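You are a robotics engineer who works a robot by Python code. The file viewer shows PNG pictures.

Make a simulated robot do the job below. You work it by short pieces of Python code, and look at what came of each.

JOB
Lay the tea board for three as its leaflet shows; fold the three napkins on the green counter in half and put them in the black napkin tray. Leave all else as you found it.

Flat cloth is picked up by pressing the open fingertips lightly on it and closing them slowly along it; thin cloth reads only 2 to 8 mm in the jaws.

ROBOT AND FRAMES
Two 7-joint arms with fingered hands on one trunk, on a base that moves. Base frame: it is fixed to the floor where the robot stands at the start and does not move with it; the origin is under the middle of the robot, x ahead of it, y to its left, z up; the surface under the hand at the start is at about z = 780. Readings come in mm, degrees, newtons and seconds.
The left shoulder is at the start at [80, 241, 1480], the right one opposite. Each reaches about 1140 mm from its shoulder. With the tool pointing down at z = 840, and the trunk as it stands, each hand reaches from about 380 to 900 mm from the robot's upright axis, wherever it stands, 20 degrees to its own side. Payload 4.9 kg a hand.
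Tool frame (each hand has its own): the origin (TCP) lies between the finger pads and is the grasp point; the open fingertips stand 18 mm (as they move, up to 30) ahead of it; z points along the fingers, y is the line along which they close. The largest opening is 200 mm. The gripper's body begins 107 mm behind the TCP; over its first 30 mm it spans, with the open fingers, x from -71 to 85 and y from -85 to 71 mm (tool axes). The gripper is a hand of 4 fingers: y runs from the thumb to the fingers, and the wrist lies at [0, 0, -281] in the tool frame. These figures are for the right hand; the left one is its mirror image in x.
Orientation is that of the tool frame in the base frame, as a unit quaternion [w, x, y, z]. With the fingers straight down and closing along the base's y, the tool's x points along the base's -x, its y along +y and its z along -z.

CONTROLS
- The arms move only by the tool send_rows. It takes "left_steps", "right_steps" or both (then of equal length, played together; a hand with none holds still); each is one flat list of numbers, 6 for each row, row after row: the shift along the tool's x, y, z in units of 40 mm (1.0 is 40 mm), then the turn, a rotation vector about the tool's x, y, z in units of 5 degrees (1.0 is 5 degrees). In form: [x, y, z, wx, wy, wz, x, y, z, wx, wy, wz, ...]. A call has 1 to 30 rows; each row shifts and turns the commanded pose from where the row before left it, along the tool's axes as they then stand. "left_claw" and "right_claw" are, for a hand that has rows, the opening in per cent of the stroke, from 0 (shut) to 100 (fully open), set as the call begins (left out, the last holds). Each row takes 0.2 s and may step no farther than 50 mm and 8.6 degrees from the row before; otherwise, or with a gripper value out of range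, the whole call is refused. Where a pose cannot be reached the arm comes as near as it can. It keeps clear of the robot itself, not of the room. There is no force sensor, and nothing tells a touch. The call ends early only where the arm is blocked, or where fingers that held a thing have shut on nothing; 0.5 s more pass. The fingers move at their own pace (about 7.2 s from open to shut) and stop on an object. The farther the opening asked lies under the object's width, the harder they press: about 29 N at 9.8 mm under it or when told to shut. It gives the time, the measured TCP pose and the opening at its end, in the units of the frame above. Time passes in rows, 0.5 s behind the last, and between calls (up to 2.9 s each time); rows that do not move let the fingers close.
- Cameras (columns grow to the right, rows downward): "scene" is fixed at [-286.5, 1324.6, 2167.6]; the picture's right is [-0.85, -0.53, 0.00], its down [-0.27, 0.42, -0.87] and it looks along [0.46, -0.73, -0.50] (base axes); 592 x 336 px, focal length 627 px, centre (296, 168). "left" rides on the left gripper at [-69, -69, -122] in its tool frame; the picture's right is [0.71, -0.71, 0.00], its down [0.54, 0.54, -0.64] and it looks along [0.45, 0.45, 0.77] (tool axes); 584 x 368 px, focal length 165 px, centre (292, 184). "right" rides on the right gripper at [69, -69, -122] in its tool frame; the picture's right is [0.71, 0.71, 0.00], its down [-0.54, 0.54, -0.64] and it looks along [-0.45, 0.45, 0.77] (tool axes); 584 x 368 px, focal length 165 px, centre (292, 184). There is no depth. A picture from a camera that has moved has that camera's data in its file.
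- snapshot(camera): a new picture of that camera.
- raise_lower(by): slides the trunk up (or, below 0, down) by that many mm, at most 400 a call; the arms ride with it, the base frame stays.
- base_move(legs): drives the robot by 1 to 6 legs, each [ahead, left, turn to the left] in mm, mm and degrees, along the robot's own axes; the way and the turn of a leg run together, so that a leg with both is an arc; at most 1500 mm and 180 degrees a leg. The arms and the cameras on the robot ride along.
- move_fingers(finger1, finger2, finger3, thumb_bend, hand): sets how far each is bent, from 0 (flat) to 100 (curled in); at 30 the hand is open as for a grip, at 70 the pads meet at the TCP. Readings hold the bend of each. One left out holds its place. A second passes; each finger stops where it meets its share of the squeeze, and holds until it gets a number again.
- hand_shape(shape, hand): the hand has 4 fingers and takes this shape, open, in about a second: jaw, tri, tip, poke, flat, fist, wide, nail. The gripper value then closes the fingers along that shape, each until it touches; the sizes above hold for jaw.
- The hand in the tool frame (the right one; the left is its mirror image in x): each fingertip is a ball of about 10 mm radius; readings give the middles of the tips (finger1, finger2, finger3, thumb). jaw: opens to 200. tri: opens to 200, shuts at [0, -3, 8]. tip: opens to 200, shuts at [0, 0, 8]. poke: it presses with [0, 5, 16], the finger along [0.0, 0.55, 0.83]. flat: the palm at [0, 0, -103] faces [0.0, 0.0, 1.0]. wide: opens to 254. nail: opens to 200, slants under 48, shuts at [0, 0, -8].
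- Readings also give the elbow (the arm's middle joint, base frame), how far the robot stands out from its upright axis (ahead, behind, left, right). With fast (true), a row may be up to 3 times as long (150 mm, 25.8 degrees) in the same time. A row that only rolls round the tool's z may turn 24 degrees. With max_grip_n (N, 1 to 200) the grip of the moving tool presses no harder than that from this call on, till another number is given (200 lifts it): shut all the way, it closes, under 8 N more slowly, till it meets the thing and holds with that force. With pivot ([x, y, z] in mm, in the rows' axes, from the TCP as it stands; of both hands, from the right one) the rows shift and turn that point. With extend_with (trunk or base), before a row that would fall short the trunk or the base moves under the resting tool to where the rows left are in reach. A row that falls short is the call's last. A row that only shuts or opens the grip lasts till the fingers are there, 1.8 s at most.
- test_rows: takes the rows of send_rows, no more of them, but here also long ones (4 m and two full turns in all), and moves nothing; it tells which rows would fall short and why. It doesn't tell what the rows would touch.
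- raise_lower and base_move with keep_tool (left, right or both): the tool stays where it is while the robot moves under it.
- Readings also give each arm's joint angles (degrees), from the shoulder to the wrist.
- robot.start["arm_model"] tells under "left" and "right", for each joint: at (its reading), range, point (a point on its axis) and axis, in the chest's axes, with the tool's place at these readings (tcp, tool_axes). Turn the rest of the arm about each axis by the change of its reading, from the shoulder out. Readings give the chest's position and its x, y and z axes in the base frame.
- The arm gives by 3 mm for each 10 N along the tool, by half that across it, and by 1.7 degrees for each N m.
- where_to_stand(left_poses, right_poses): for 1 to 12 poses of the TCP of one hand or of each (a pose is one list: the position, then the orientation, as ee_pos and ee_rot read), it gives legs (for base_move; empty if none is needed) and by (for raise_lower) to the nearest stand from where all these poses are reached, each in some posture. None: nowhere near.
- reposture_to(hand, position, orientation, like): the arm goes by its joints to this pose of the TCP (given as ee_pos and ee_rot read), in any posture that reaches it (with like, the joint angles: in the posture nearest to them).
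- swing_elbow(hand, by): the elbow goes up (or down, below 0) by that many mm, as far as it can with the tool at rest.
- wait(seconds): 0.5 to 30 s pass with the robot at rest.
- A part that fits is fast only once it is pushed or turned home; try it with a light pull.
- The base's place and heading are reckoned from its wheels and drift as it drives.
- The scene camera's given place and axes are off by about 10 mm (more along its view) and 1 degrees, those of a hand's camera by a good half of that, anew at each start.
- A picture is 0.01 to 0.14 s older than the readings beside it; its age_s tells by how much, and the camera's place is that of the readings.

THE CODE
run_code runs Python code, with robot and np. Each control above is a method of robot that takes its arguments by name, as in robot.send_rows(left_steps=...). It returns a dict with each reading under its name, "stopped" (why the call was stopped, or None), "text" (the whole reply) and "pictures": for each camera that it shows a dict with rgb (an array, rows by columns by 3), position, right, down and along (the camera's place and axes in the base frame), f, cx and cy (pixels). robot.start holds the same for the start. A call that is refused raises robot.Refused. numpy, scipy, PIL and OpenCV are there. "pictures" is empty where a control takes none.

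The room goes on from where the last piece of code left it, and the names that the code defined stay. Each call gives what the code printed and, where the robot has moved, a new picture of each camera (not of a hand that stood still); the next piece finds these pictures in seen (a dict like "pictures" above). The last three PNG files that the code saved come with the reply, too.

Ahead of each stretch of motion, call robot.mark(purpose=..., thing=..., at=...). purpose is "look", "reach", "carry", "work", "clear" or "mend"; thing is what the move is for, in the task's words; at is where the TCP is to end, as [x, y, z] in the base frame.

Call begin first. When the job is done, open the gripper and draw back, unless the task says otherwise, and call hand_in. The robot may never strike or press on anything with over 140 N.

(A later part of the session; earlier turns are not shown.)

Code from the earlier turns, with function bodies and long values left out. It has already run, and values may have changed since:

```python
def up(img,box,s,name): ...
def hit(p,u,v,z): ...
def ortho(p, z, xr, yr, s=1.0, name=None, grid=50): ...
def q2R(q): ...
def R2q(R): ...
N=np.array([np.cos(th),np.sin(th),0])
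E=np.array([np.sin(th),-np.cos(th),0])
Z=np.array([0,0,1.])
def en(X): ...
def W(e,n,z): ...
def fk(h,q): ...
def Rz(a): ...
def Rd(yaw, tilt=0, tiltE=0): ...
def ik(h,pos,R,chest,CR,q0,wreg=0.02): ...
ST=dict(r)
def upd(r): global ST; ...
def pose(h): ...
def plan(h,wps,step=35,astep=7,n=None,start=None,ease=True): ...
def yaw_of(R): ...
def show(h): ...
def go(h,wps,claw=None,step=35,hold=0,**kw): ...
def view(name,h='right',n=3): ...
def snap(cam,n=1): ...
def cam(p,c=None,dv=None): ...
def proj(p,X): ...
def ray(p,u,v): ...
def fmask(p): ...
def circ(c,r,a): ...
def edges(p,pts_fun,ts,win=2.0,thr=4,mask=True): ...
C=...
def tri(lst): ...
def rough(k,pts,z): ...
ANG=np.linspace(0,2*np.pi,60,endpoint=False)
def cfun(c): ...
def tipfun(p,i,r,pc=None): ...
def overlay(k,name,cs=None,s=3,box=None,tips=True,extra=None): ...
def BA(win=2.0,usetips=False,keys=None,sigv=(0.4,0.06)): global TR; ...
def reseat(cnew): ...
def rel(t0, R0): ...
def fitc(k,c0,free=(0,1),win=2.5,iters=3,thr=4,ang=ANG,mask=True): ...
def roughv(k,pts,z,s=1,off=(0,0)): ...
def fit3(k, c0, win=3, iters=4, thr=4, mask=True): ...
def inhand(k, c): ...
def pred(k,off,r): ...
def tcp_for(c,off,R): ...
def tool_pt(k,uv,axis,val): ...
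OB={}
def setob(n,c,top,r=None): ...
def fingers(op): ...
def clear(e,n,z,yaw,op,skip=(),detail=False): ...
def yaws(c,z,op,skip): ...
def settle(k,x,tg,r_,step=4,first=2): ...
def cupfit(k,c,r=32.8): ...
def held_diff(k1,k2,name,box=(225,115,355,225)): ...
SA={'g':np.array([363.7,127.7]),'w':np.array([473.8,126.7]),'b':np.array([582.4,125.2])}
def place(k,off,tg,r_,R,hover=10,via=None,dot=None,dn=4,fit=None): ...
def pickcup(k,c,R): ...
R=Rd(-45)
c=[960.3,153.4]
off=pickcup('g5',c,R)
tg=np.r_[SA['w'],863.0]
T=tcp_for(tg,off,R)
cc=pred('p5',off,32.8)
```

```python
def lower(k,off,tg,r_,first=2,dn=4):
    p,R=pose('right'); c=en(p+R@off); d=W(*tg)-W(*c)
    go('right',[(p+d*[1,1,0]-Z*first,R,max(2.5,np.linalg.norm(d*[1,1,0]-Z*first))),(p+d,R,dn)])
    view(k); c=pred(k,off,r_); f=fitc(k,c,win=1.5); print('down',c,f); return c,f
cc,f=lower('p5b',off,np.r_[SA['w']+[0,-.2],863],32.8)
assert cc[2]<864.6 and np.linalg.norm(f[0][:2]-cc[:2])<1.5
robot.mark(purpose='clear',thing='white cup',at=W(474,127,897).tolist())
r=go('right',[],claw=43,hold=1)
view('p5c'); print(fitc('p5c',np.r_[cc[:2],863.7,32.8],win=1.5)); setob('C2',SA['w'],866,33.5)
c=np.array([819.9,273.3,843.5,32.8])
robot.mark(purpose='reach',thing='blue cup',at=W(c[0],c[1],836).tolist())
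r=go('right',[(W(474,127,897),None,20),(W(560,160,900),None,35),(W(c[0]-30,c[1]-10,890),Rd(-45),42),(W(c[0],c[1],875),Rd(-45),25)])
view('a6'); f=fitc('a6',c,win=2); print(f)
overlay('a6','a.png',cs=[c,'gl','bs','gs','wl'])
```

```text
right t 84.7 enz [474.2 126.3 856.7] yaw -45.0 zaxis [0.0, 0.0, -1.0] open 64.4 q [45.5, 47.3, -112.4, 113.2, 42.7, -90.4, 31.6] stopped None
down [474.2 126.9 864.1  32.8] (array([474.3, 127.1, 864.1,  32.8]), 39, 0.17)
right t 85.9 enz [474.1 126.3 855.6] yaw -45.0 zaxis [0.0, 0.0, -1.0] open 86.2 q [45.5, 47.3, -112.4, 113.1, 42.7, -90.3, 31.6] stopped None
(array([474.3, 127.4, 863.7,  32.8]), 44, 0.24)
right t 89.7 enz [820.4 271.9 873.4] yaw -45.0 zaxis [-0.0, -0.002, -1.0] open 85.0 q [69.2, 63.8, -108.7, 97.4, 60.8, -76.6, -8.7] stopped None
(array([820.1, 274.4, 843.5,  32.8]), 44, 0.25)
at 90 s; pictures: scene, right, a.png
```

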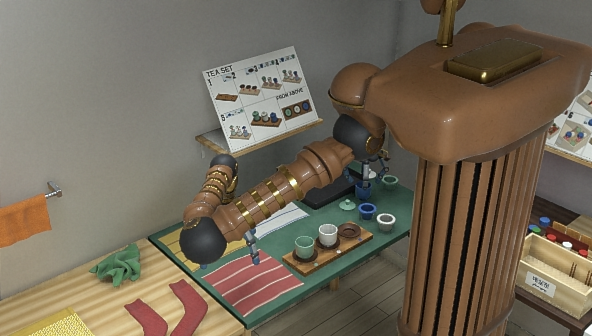

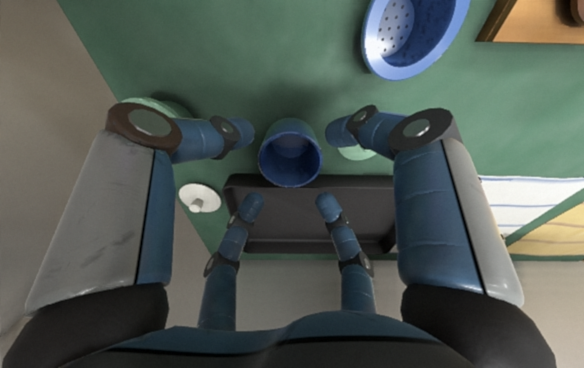

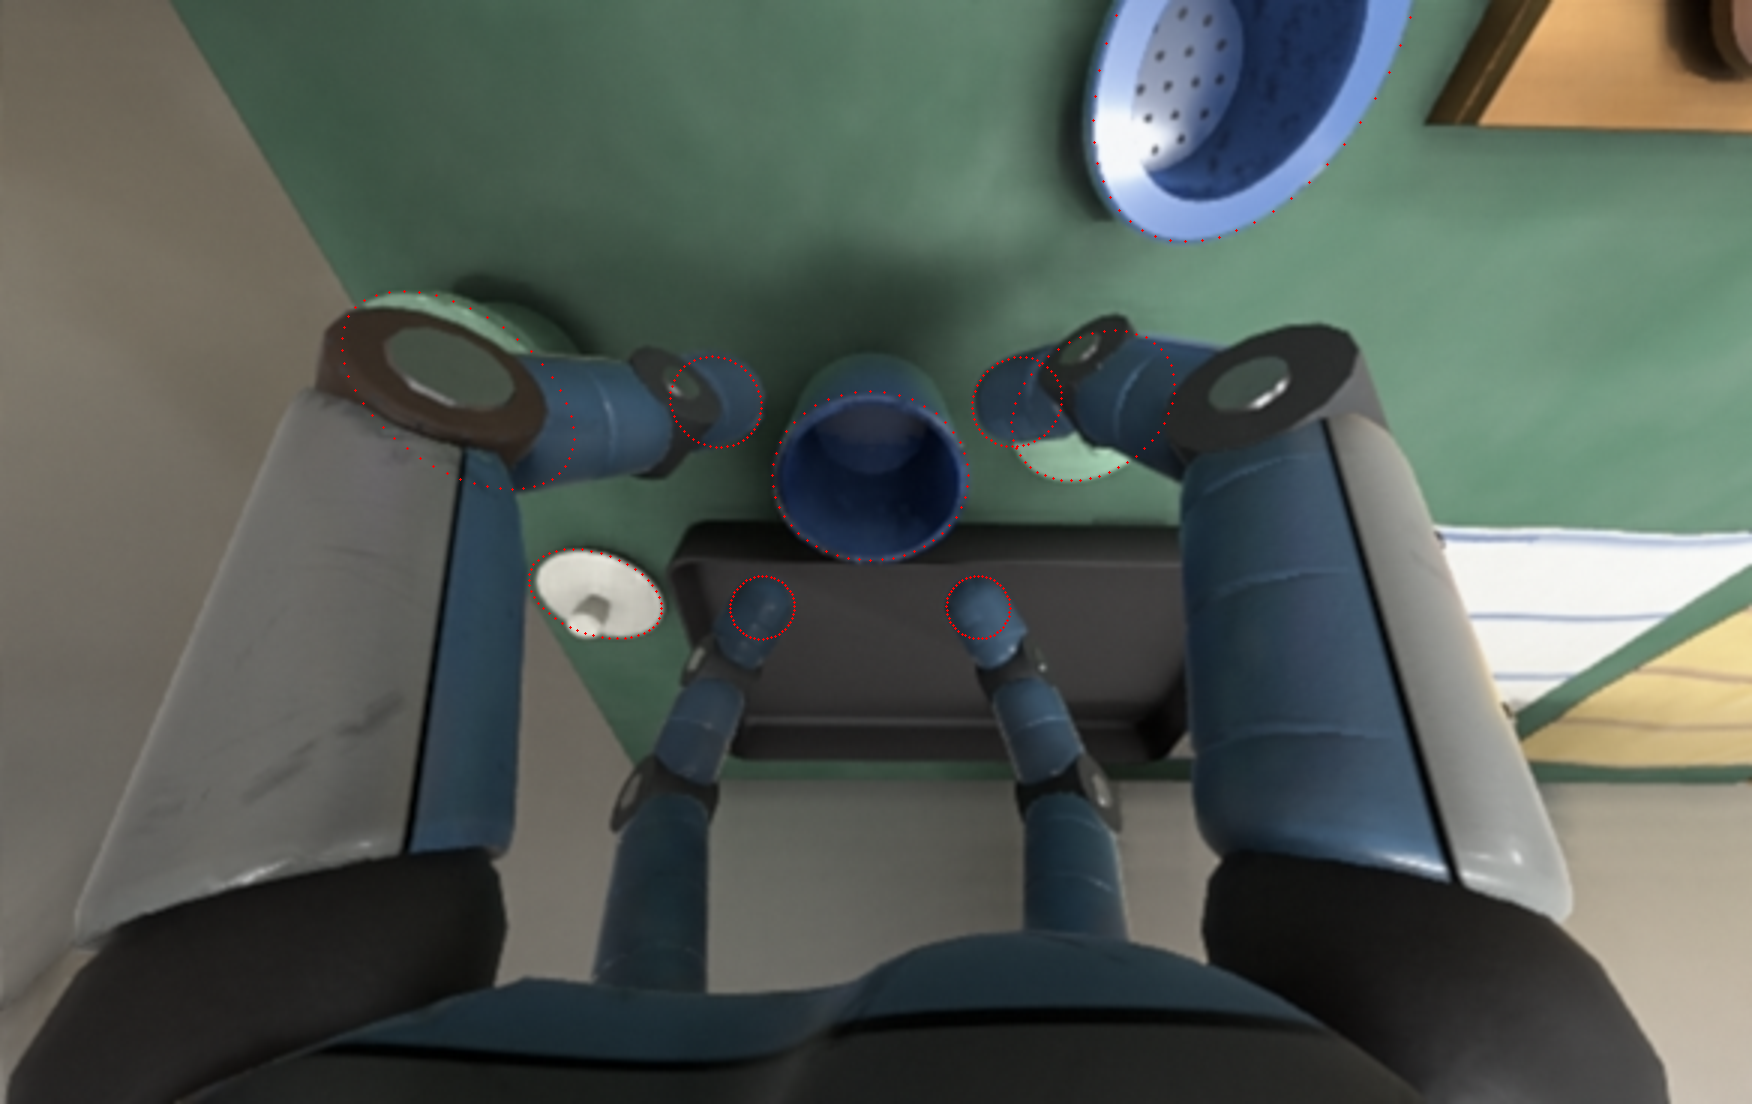

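```python
R=Rd(-45); off=pickcup('g6',[820.1,274.0],R); OB.pop('bc')
tg=np.r_[SA['b'],863.0]; T=tcp_for(tg,off,R)
robot.mark(purpose='carry',thing='blue cup',at=T.tolist())
r=go('right',[(W(820,274,855),None,10),(W(816,271,895),None,20),(T+Z*38+E*30+N*20,R,38),(T+Z*24,R,20),(T+Z*11,R,9)])
view('p6'); cc=pred('p6',off,32.8); f=fitc('p6',cc,win=1.5); print(cc,f,fitc('p6',C['db'],ang=ANG[::3]))
held_diff('g6','p6','b.png')
assert np.linalg.norm(f[0][:2]-cc[:2])<1.0
cc,f=lower('p6b',off,tg,32.8)
```

```text
right t 91.4 enz [820.2 273.9 837.3] yaw -45.0 zaxis [-0.0, -0.002, -1.0] open 85.0 q [68.3, 61.2, -109.9, 93.2, 58.9, -74.1, -10.3] stopped None
right t 92.9 enz [820.3 273.8 836.8] yaw -45.0 zaxis [-0.0, -0.002, -1.0] open 62.0 q [68.3, 61.2, -109.9, 93.2, 58.9, -74.1, -10.3] stopped None
[[40.2, 1.0, 8.3], [-0.1, 40.5, 7.1], [-41.4, -0.3, 6.4], [-0.8, -40.1, 8.8]]
(array([820.9, 275.3, 843.5,  32.8]), 30, 0.22) [-1.5  0.6 -6.7]
right t 96.2 enz [580.4 124.1 867.3] yaw -45.1 zaxis [0.0, 0.002, -1.0] open 62.0 q [61.4, 52.6, -118.6, 119.5, 43.9, -88.1, 24.1] stopped None
[581.1 125.5 874.   32.8] (array([580.6, 125.2, 874. ,  32.8]), 43, 0.75) (array([583.3,  69.5, 798.8,   7.6]), 20, 0.51)
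right t 97.3 enz [581.5 124.1 857.2] yaw -45.1 zaxis [0.002, 0.001, -1.0] open 62.0 q [61.6, 52.2, -119.4, 118.4, 43.3, -87.0, 23.7] stopped None
down [582.1 125.6 863.9  32.8] (array([581.6, 125.3, 863.9,  32.8]), 42, 0.45)
at 97 s; pictures: scene, right, b.png
```

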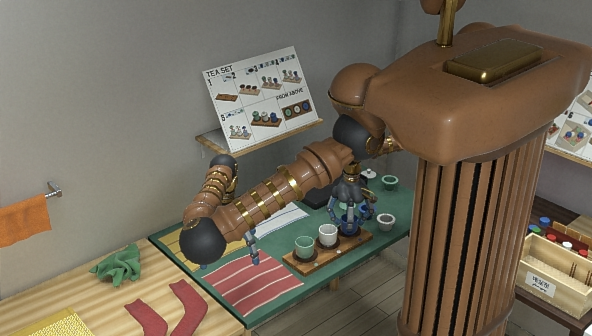

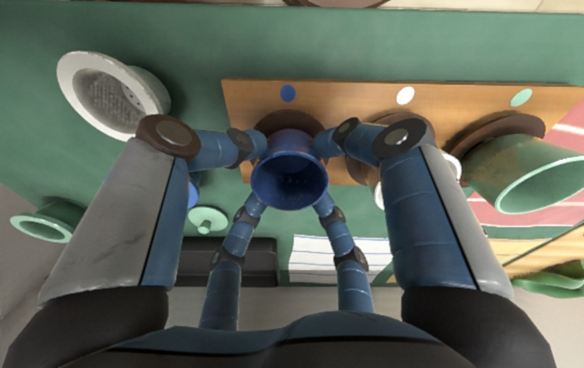

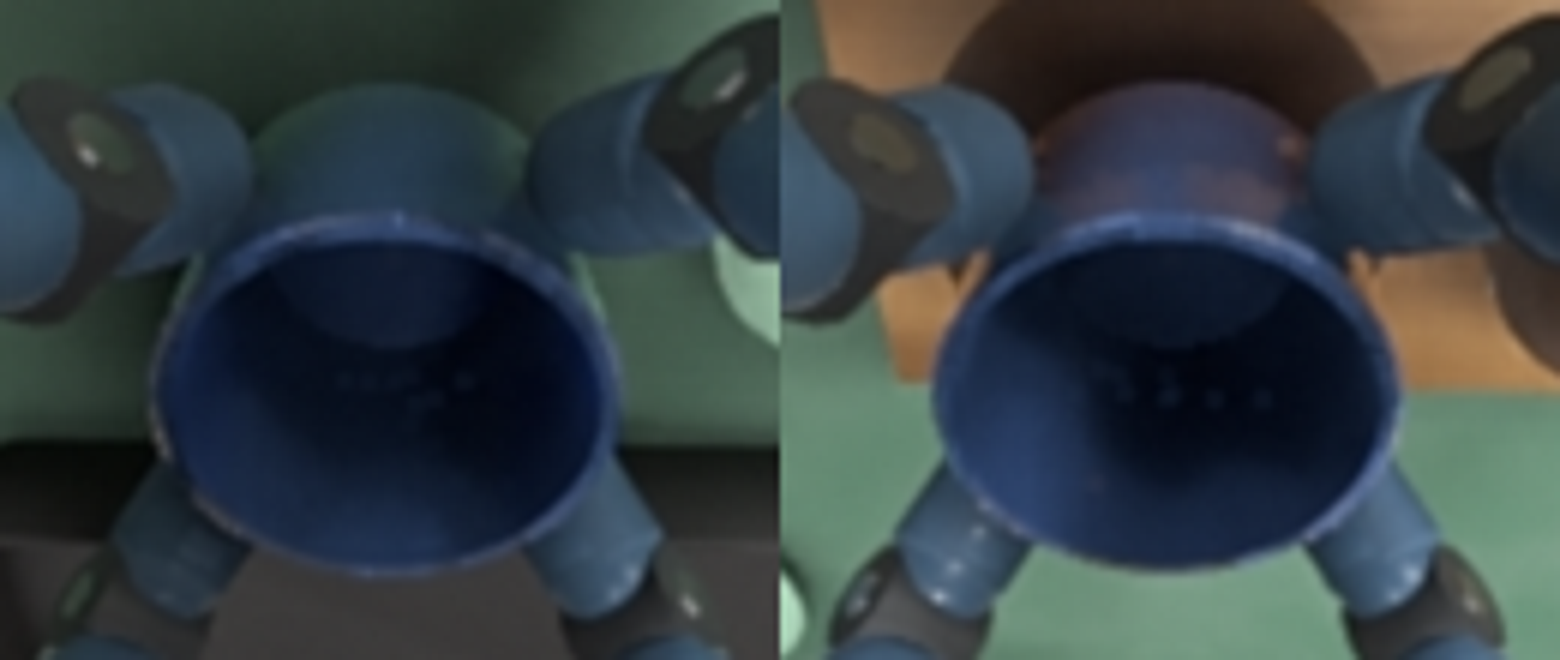

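```python
robot.mark(purpose='clear',thing='blue cup',at=W(582,125,897).tolist())
r=go('right',[],claw=45,hold=1)
view('p6c'); print(fitc('p6c',np.r_[cc[:2],863.7,32.8],win=1.5)); setob('C3',SA['b'],866,33.5)
robot.mark(purpose='reach',thing='blue strainer',at=W(730,170,828).tolist())
r=go('right',[(W(582,125,897),None,20),(W(660,150,898),None,35),(W(722,170,875),Rd(-45),30)])
view('a7')
for n in('bs','ws'): print(n,fitc('a7',C[n]),fitc('a7',C[n],free=(0,1,3)))
overlay('a7','a.png',cs=['bs','ws','gl',np.r_[SA['b'],863.7,32.8]])
b=C['bs']; w=C['ws']
overlay('a5','b.png',cs=[w,np.r_[w[:2],817,35]],s=10,box=(0,30,100,130),tips=False)
overlay('g4b','c.png',cs=[b,np.r_[b[:2],817,35]],s=8,box=(60,0,220,140),tips=False)
```

```text
right t 98.7 enz [582.  124.  855.9] yaw -45.1 zaxis [0.0, 0.002, -1.0] open 88.9 q [61.7, 52.2, -119.5, 118.3, 43.3, -86.9, 23.6] stopped None
(array([581.5, 125.2, 863.7,  32.8]), 49, 0.34)
right t 100.7 enz [722.8 169.9 874.9] yaw -45.1 zaxis [-0.002, 0.0, -1.0] open 89.3 q [72.9, 61.2, -117.4, 115.4, 51.8, -80.8, 8.2] stopped None
bs (array([730.2, 170.1, 821.1,  35. ]), 60, 0.28) (array([730.2, 170. , 821.1,  34.9]), 60, 0.22)
ws (array([729.3,  74.1, 821.1,  35. ]), 39, 0.16) (array([729.3,  74.2, 821.1,  35. ]), 39, 0.19)
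at 101 s; pictures: scene, right, a.png, b.png, c.png
```

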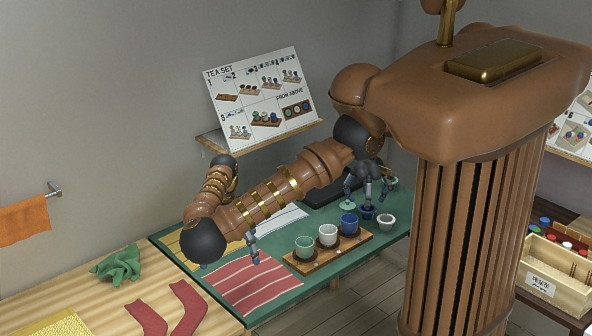

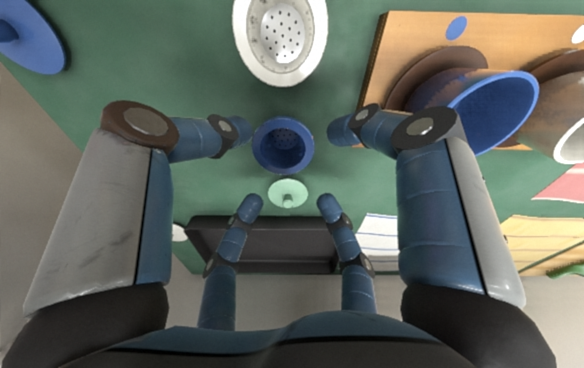

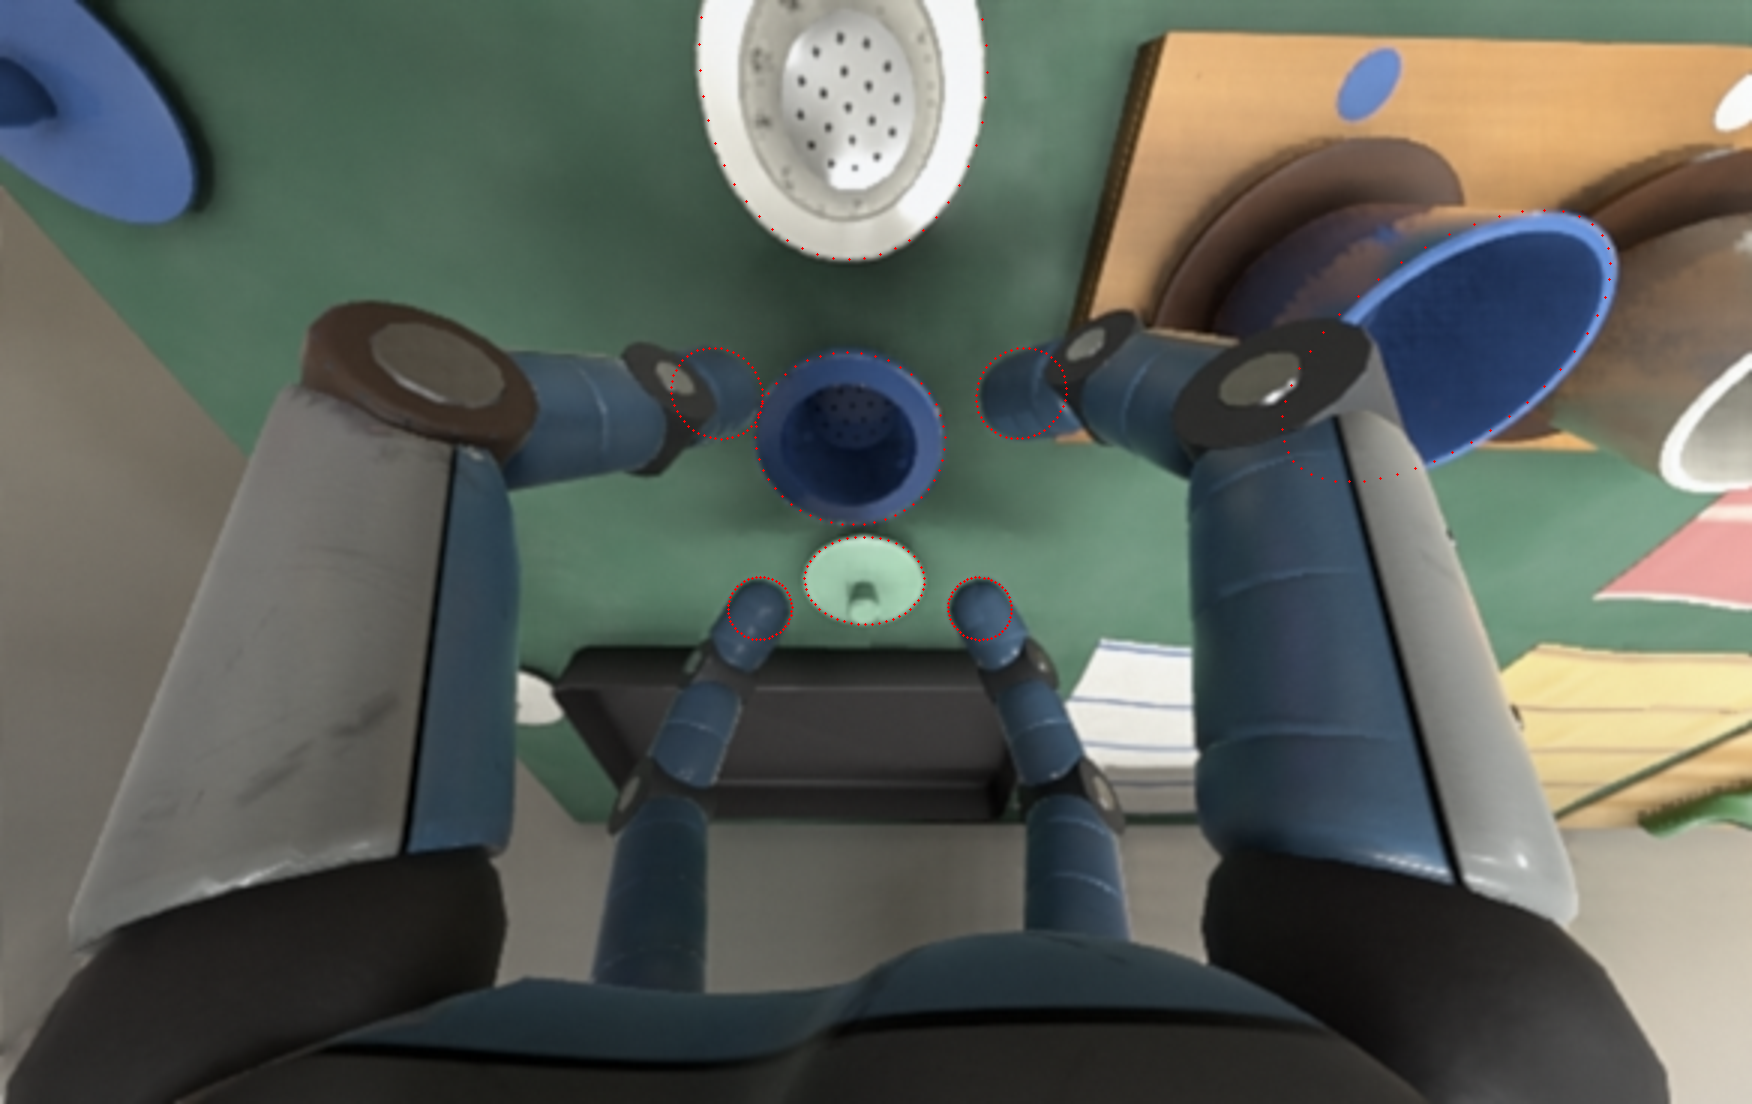

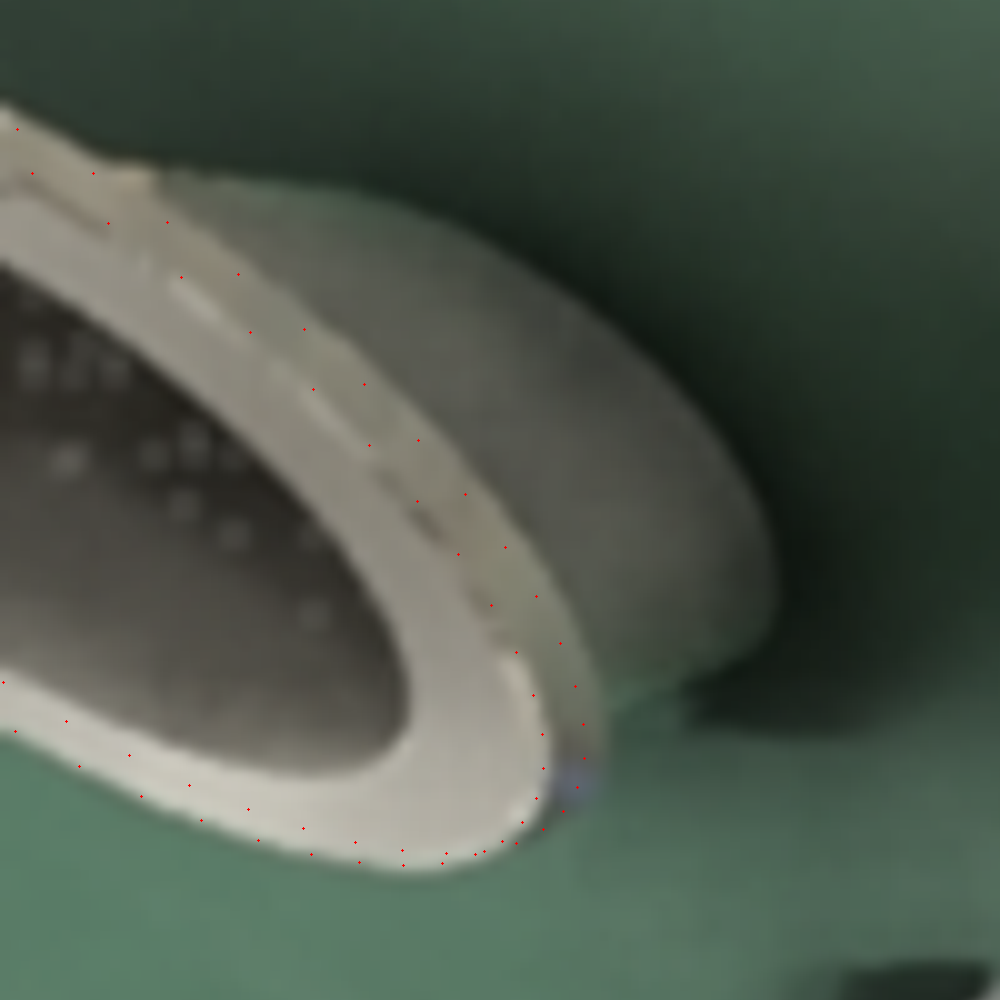

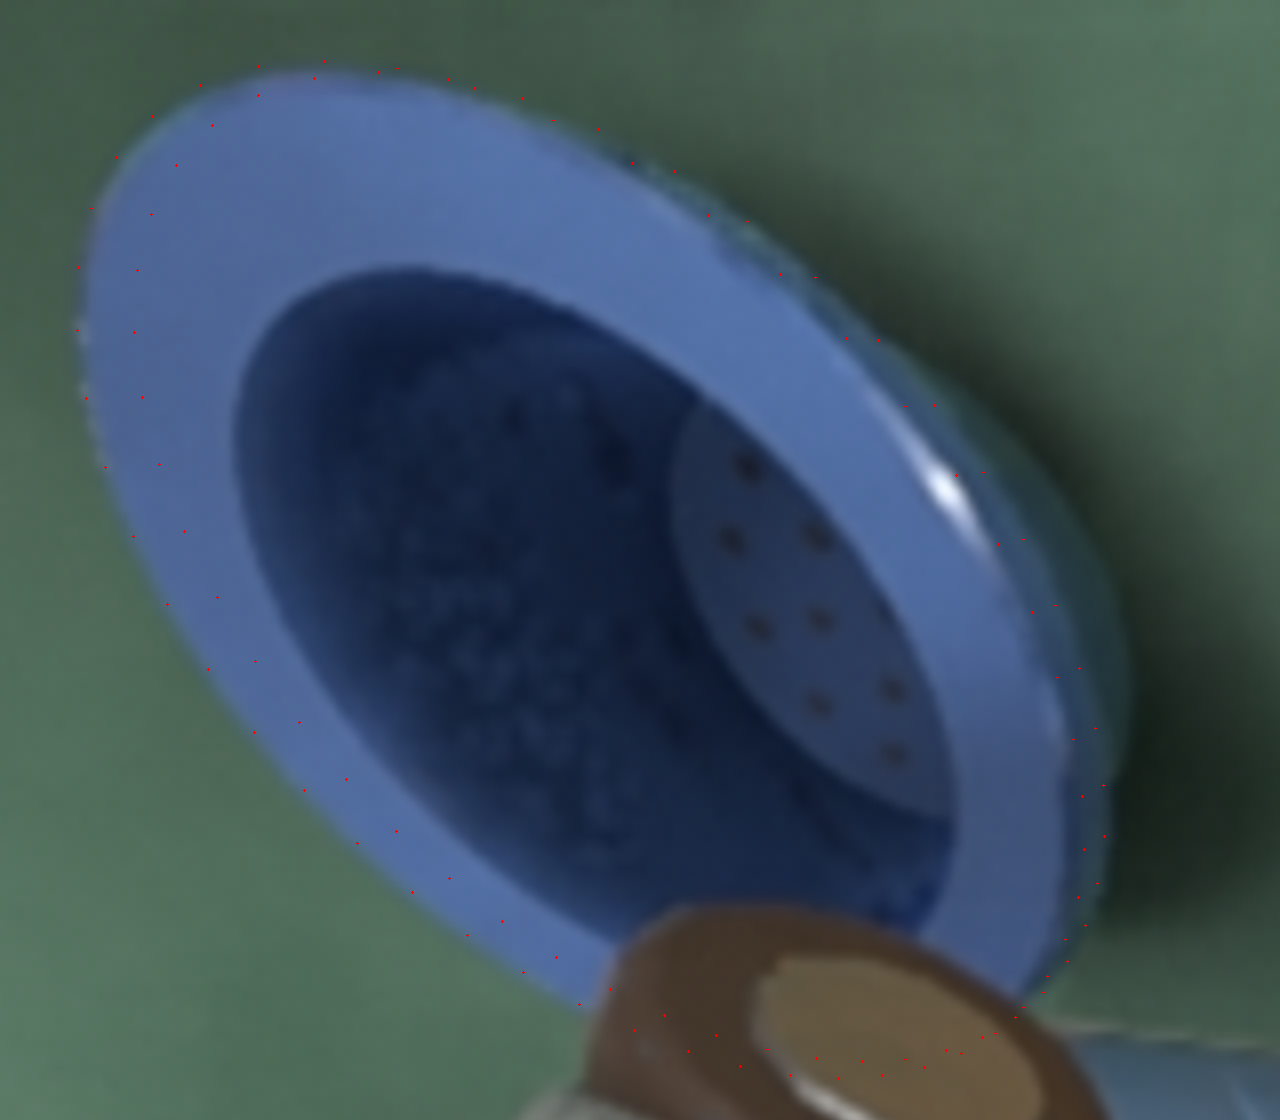

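```python
def pickstr(k,c,R,z=827):
    go('right',[(W(c[0],c[1],850),R,18),(W(c[0],c[1],z),R,11)])
    go('right',[],claw=32.5,hold=2,max_grip_n=8); print(ST['right_fingertips'])
    view(k); f=fitc(k,np.r_[c[:2],821.1,34.9],win=1.5); off=inhand(k,f[0]); print(f,off)
    assert 63<ST['right_opening']<72
    return off
print(yaws(C['bs'],827,90,['bs'])); print(yaws(C['ws'],827,90,['ws']))
assert clear(730,170,827,-45,90,['bs'])[0]>5
R=Rd(-45); off=pickstr('g7',[730.1,170.2],R); OB.pop('bs')
CU={'g':np.array([363.2,128.0]),'w':np.array([474.2,127.2]),'b':np.array([581.6,125.2])}
tg=np.r_[CU['b'],869.0]; T=tcp_for(tg,off,R)
robot.mark(purpose='carry',thing='blue strainer',at=T.tolist())
r=go('right',[(W(730,170,845),None,10),(W(722,168,905),None,22),(W(690,160,930),None,25),(T+Z*55+E*15,R,32),(T+Z*48,R,15)])
view('p7'); cc=pred('p7',off,34.9); f=fitc('p7',cc,win=1.5); print(cc,f,fitc('p7',C['db'],ang=ANG[::3]))
held_diff('g7','p7','b.png'); overlay('p7','a.png',cs=[cc,np.r_[CU['b'],863.7,32.8],np.r_[CU['w'],863.7,32.8]],s=5,box=(150,60,430,260))
```

```text
[(-90, -7.9, 'ws'), (-80, -5.8, 'ws'), (-70, -0.4, 'ws'), (-60, 8.0, 'ws'), (-50, 17.9, 'ws'), (-40, 16.4, 'ws'), (-30, 6.6, 'ws'), (-20, -1.4, 'ws'), (-10, -6.4, 'ws')]
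[(-90, -7.9, 'bs'), (-80, -5.8, 'bs'), (-70, -0.4, 'bs'), (-60, 8.0, 'bs'), (-50, 17.9, 'bs'), (-40, 16.4, 'bs'), (-30, 6.6, 'bs'), (-20, -1.4, 'bs'), (-10, -6.4, 'bs')]
right t 101.8 enz [730.3 169.6 827.6] yaw -45.1 zaxis [0.0, 0.002, -1.0] open 89.3 q [72.9, 59.3, -120.7, 110.1, 49.4, -76.2, 6.3] stopped None
right t 103.2 enz [729.7 169.8 827.3] yaw -45.1 zaxis [0.0, 0.002, -1.0] open 70.6 q [72.9, 59.2, -120.7, 110.1, 49.3, -76.2, 6.3] stopped None
[[42.1, 0.2, 7.1], [0.0, 41.4, 6.9], [-42.2, 0.2, 7.2], [0.6, -42.6, 7.6]]
(array([729.4, 170.4, 821.1,  34.9]), 35, 0.48) [-0.1  0.6  6.2]
right t 106.2 enz [581.3 124.1 923.2] yaw -45.1 zaxis [0.0, 0.002, -1.0] open 70.6 q [60.2, 55.8, -114.4, 125.2, 48.7, -92.4, 26.9] stopped None
[580.9 124.7 917.   34.9] (array([581.9, 124.7, 917. ,  34.9]), 39, 0.37) (array([583.3,  69.2, 798.8,   7.6]), 20, 0.48)
at 106 s; pictures: scene, right, b.png, a.png
```

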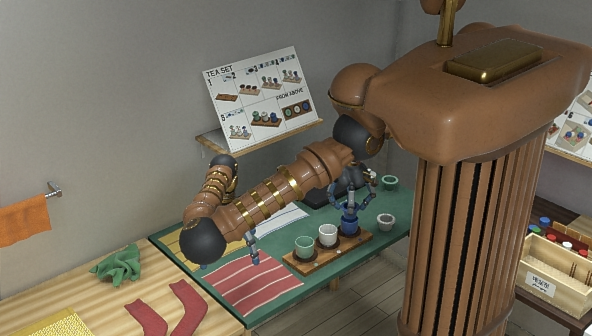

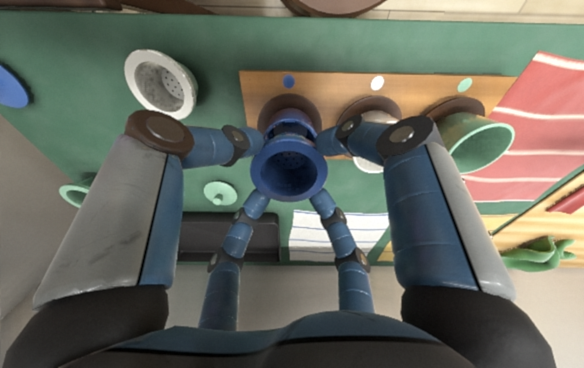

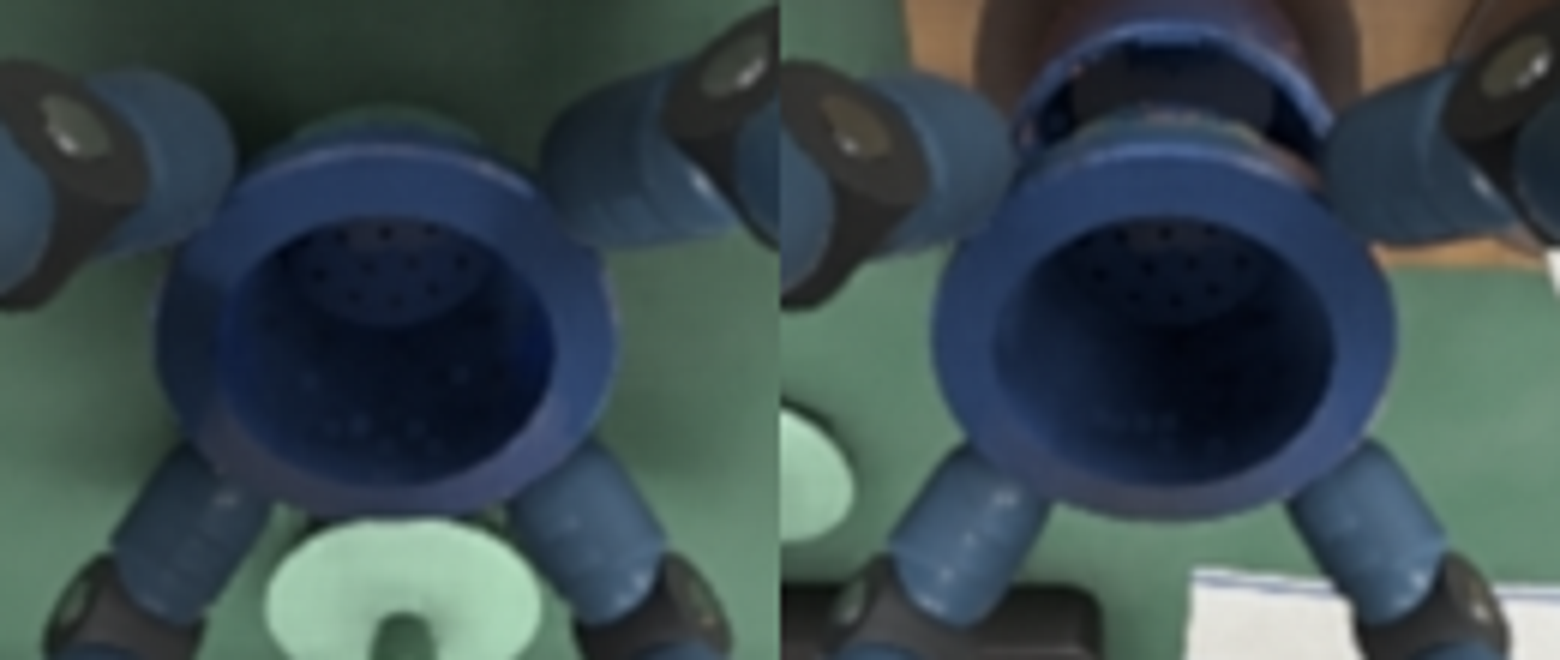

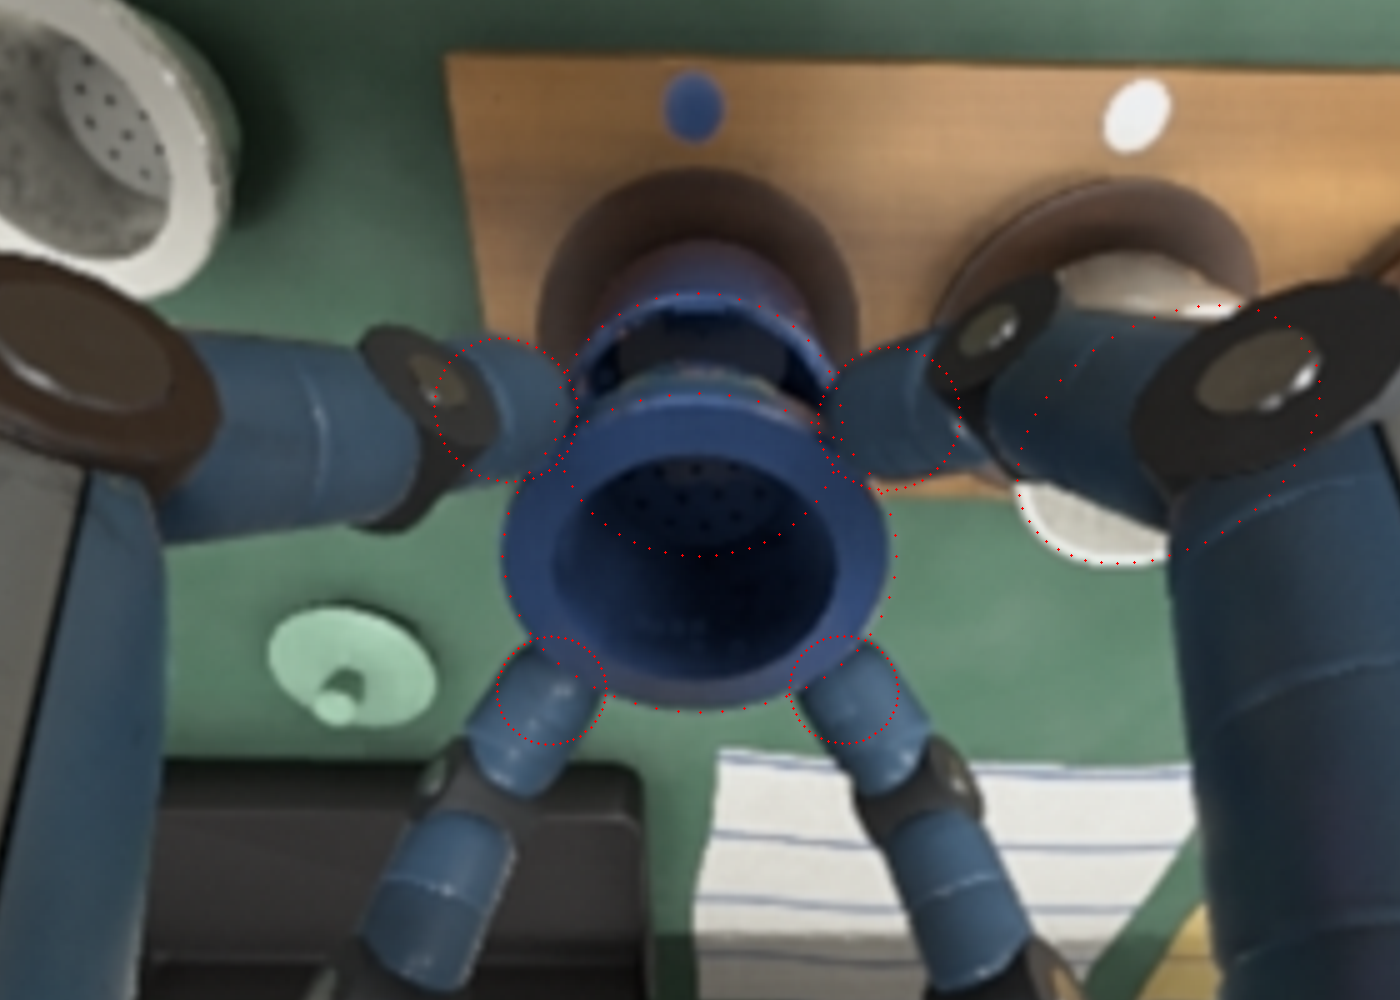

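```python
def lower2(k,off,tg,r_,slow=10):
    p,R=pose('right'); c=en(p+R@off); d=W(*tg)-W(*c)
    go('right',[(p+d*[1,1,0]-Z*6,R,7),(p+d+Z*slow,R,12),(p+d,R,4)])
    view(k); c=pred(k,off,r_); f=fitc(k,c,win=1.5); print('down',c,f); return c,f
off=inhand('p7',f[0])
cc,f=lower2('p7b',off,np.r_[CU['b']+[0,.3],868.8],34.9)
held_diff('p7','p7b','b.png')
```

```text
right t 107.9 enz [581.5 125.4 877.2] yaw -45.0 zaxis [0.001, 0.004, -1.0] open 70.2 q [60.8, 54.0, -118.1, 120.4, 45.2, -88.0, 25.0] stopped None
down [582.1 125.9 871.   34.9] (array([582.6, 126.2, 871. ,  34.9]), 41, 0.24)
at 108 s; pictures: scene, right, b.png
```

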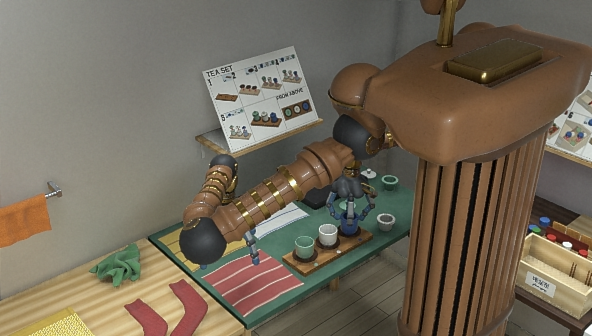

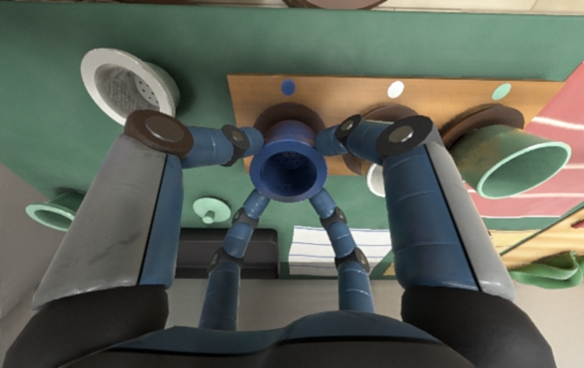

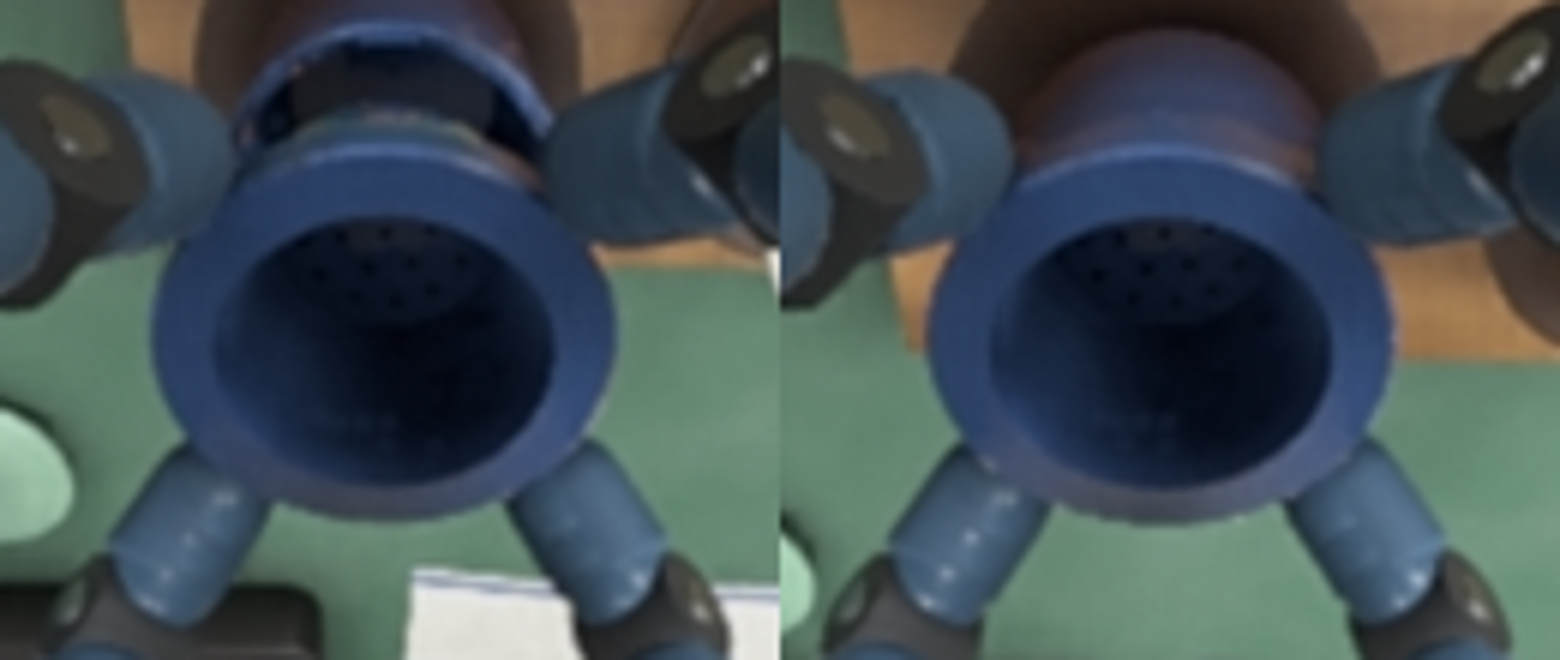

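```python
robot.mark(purpose='clear',thing='blue strainer',at=W(582,125,903).tolist())
r=go('right',[],claw=45,hold=1)
view('p7c'); print(fitc('p7c',[582,125.5,871.2,34.9],win=1.5)); setob('C3',SA['b'],873,35)
c=[729.2,74.0]
robot.mark(purpose='reach',thing='white strainer',at=W(c[0],c[1],827).tolist())
r=go('right',[(W(582,125,905),None,18),(W(680,90,903),None,35),(W(c[0],c[1],872),Rd(-45),28)])
view('a8'); f=fitc('a8',np.r_[c,821.1,34.9]); print(f, fitc('a8',[582,125.5,871.2,34.9]))
overlay('a8','a.png',cs=[f[0],[582,125.5,871.2,34.9]])
R=Rd(-45); off=pickstr('g8',f[0][:2],R); OB.pop('ws')
tg=np.r_[CU['w'],870.5]; T=tcp_for(tg,off,R)
robot.mark(purpose='carry',thing='white strainer',at=T.tolist())
r=go('right',[(W(729,74,845),None,10),(W(724,75,910),None,22),(W(690,82,940),None,25),(W(540,115,940),R,35),(T+Z*56+E*12,R,30),(T+Z*47,R,15)])
view('p8'); cc=pred('p8',off,34.9); f=fitc('p8',cc,win=1.5); print(cc,f,fitc('p8',np.r_[CU['w'],863.7,32.8],ang=np.linspace(-2.4,-.7,20),win=1.5))
held_diff('g8','p8','b.png')
```

```text
right t 109.5 enz [581.6 125.5 874.7] yaw -45.1 zaxis [0.0, 0.002, -1.0] open 89.3 q [60.8, 53.9, -118.3, 120.2, 45.1, -87.9, 25.0] stopped None
(array([582.8, 126.1, 871.2,  34.9]), 54, 0.27)
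right t 111.9 enz [729.5  74.6 871.7] yaw -45.1 zaxis [0.0, 0.002, -1.0] open 89.3 q [81.2, 64.9, -128.9, 126.3, 45.8, -77.9, 14.3] stopped None
(array([729.4,  72.9, 821.1,  34.9]), 59, 0.26) (array([582.6, 123.8, 871.2,  34.9]), 10, 0.18)
right t 113.1 enz [729.3  72.8 827.3] yaw -44.6 zaxis [0.0, 0.0, -1.0] open 89.3 q [80.9, 62.5, -132.2, 121.3, 42.9, -74.4, 12.9] stopped None
right t 114.2 enz [729.4  72.7 827.4] yaw -44.6 zaxis [0.0, 0.0, -1.0] open 70.6 q [80.9, 62.5, -132.2, 121.4, 42.9, -74.4, 12.9] stopped None
[[42.8, 0.5, 6.9], [-0.4, 42.3, 6.4], [-41.8, -0.1, 6.4], [0.3, -42.0, 7.3]]
(array([729.2,  74.1, 821.1,  34.9]), 42, 0.14) [-0.8  1.2  6.3]
right t 118.1 enz [474.3 126.8 923.4] yaw -45.1 zaxis [0.001, -0.002, -1.0] open 70.6 q [43.8, 51.0, -107.6, 119.7, 48.0, -96.2, 35.2] stopped None
[474.1 128.2 917.1  34.9] (array([474. , 128.1, 917.1,  34.9]), 37, 0.15) (array([474.1, 126.5, 863.7,  32.8]), 17, 0.13)
at 118 s; pictures: scene, right, a.png, b.png
```

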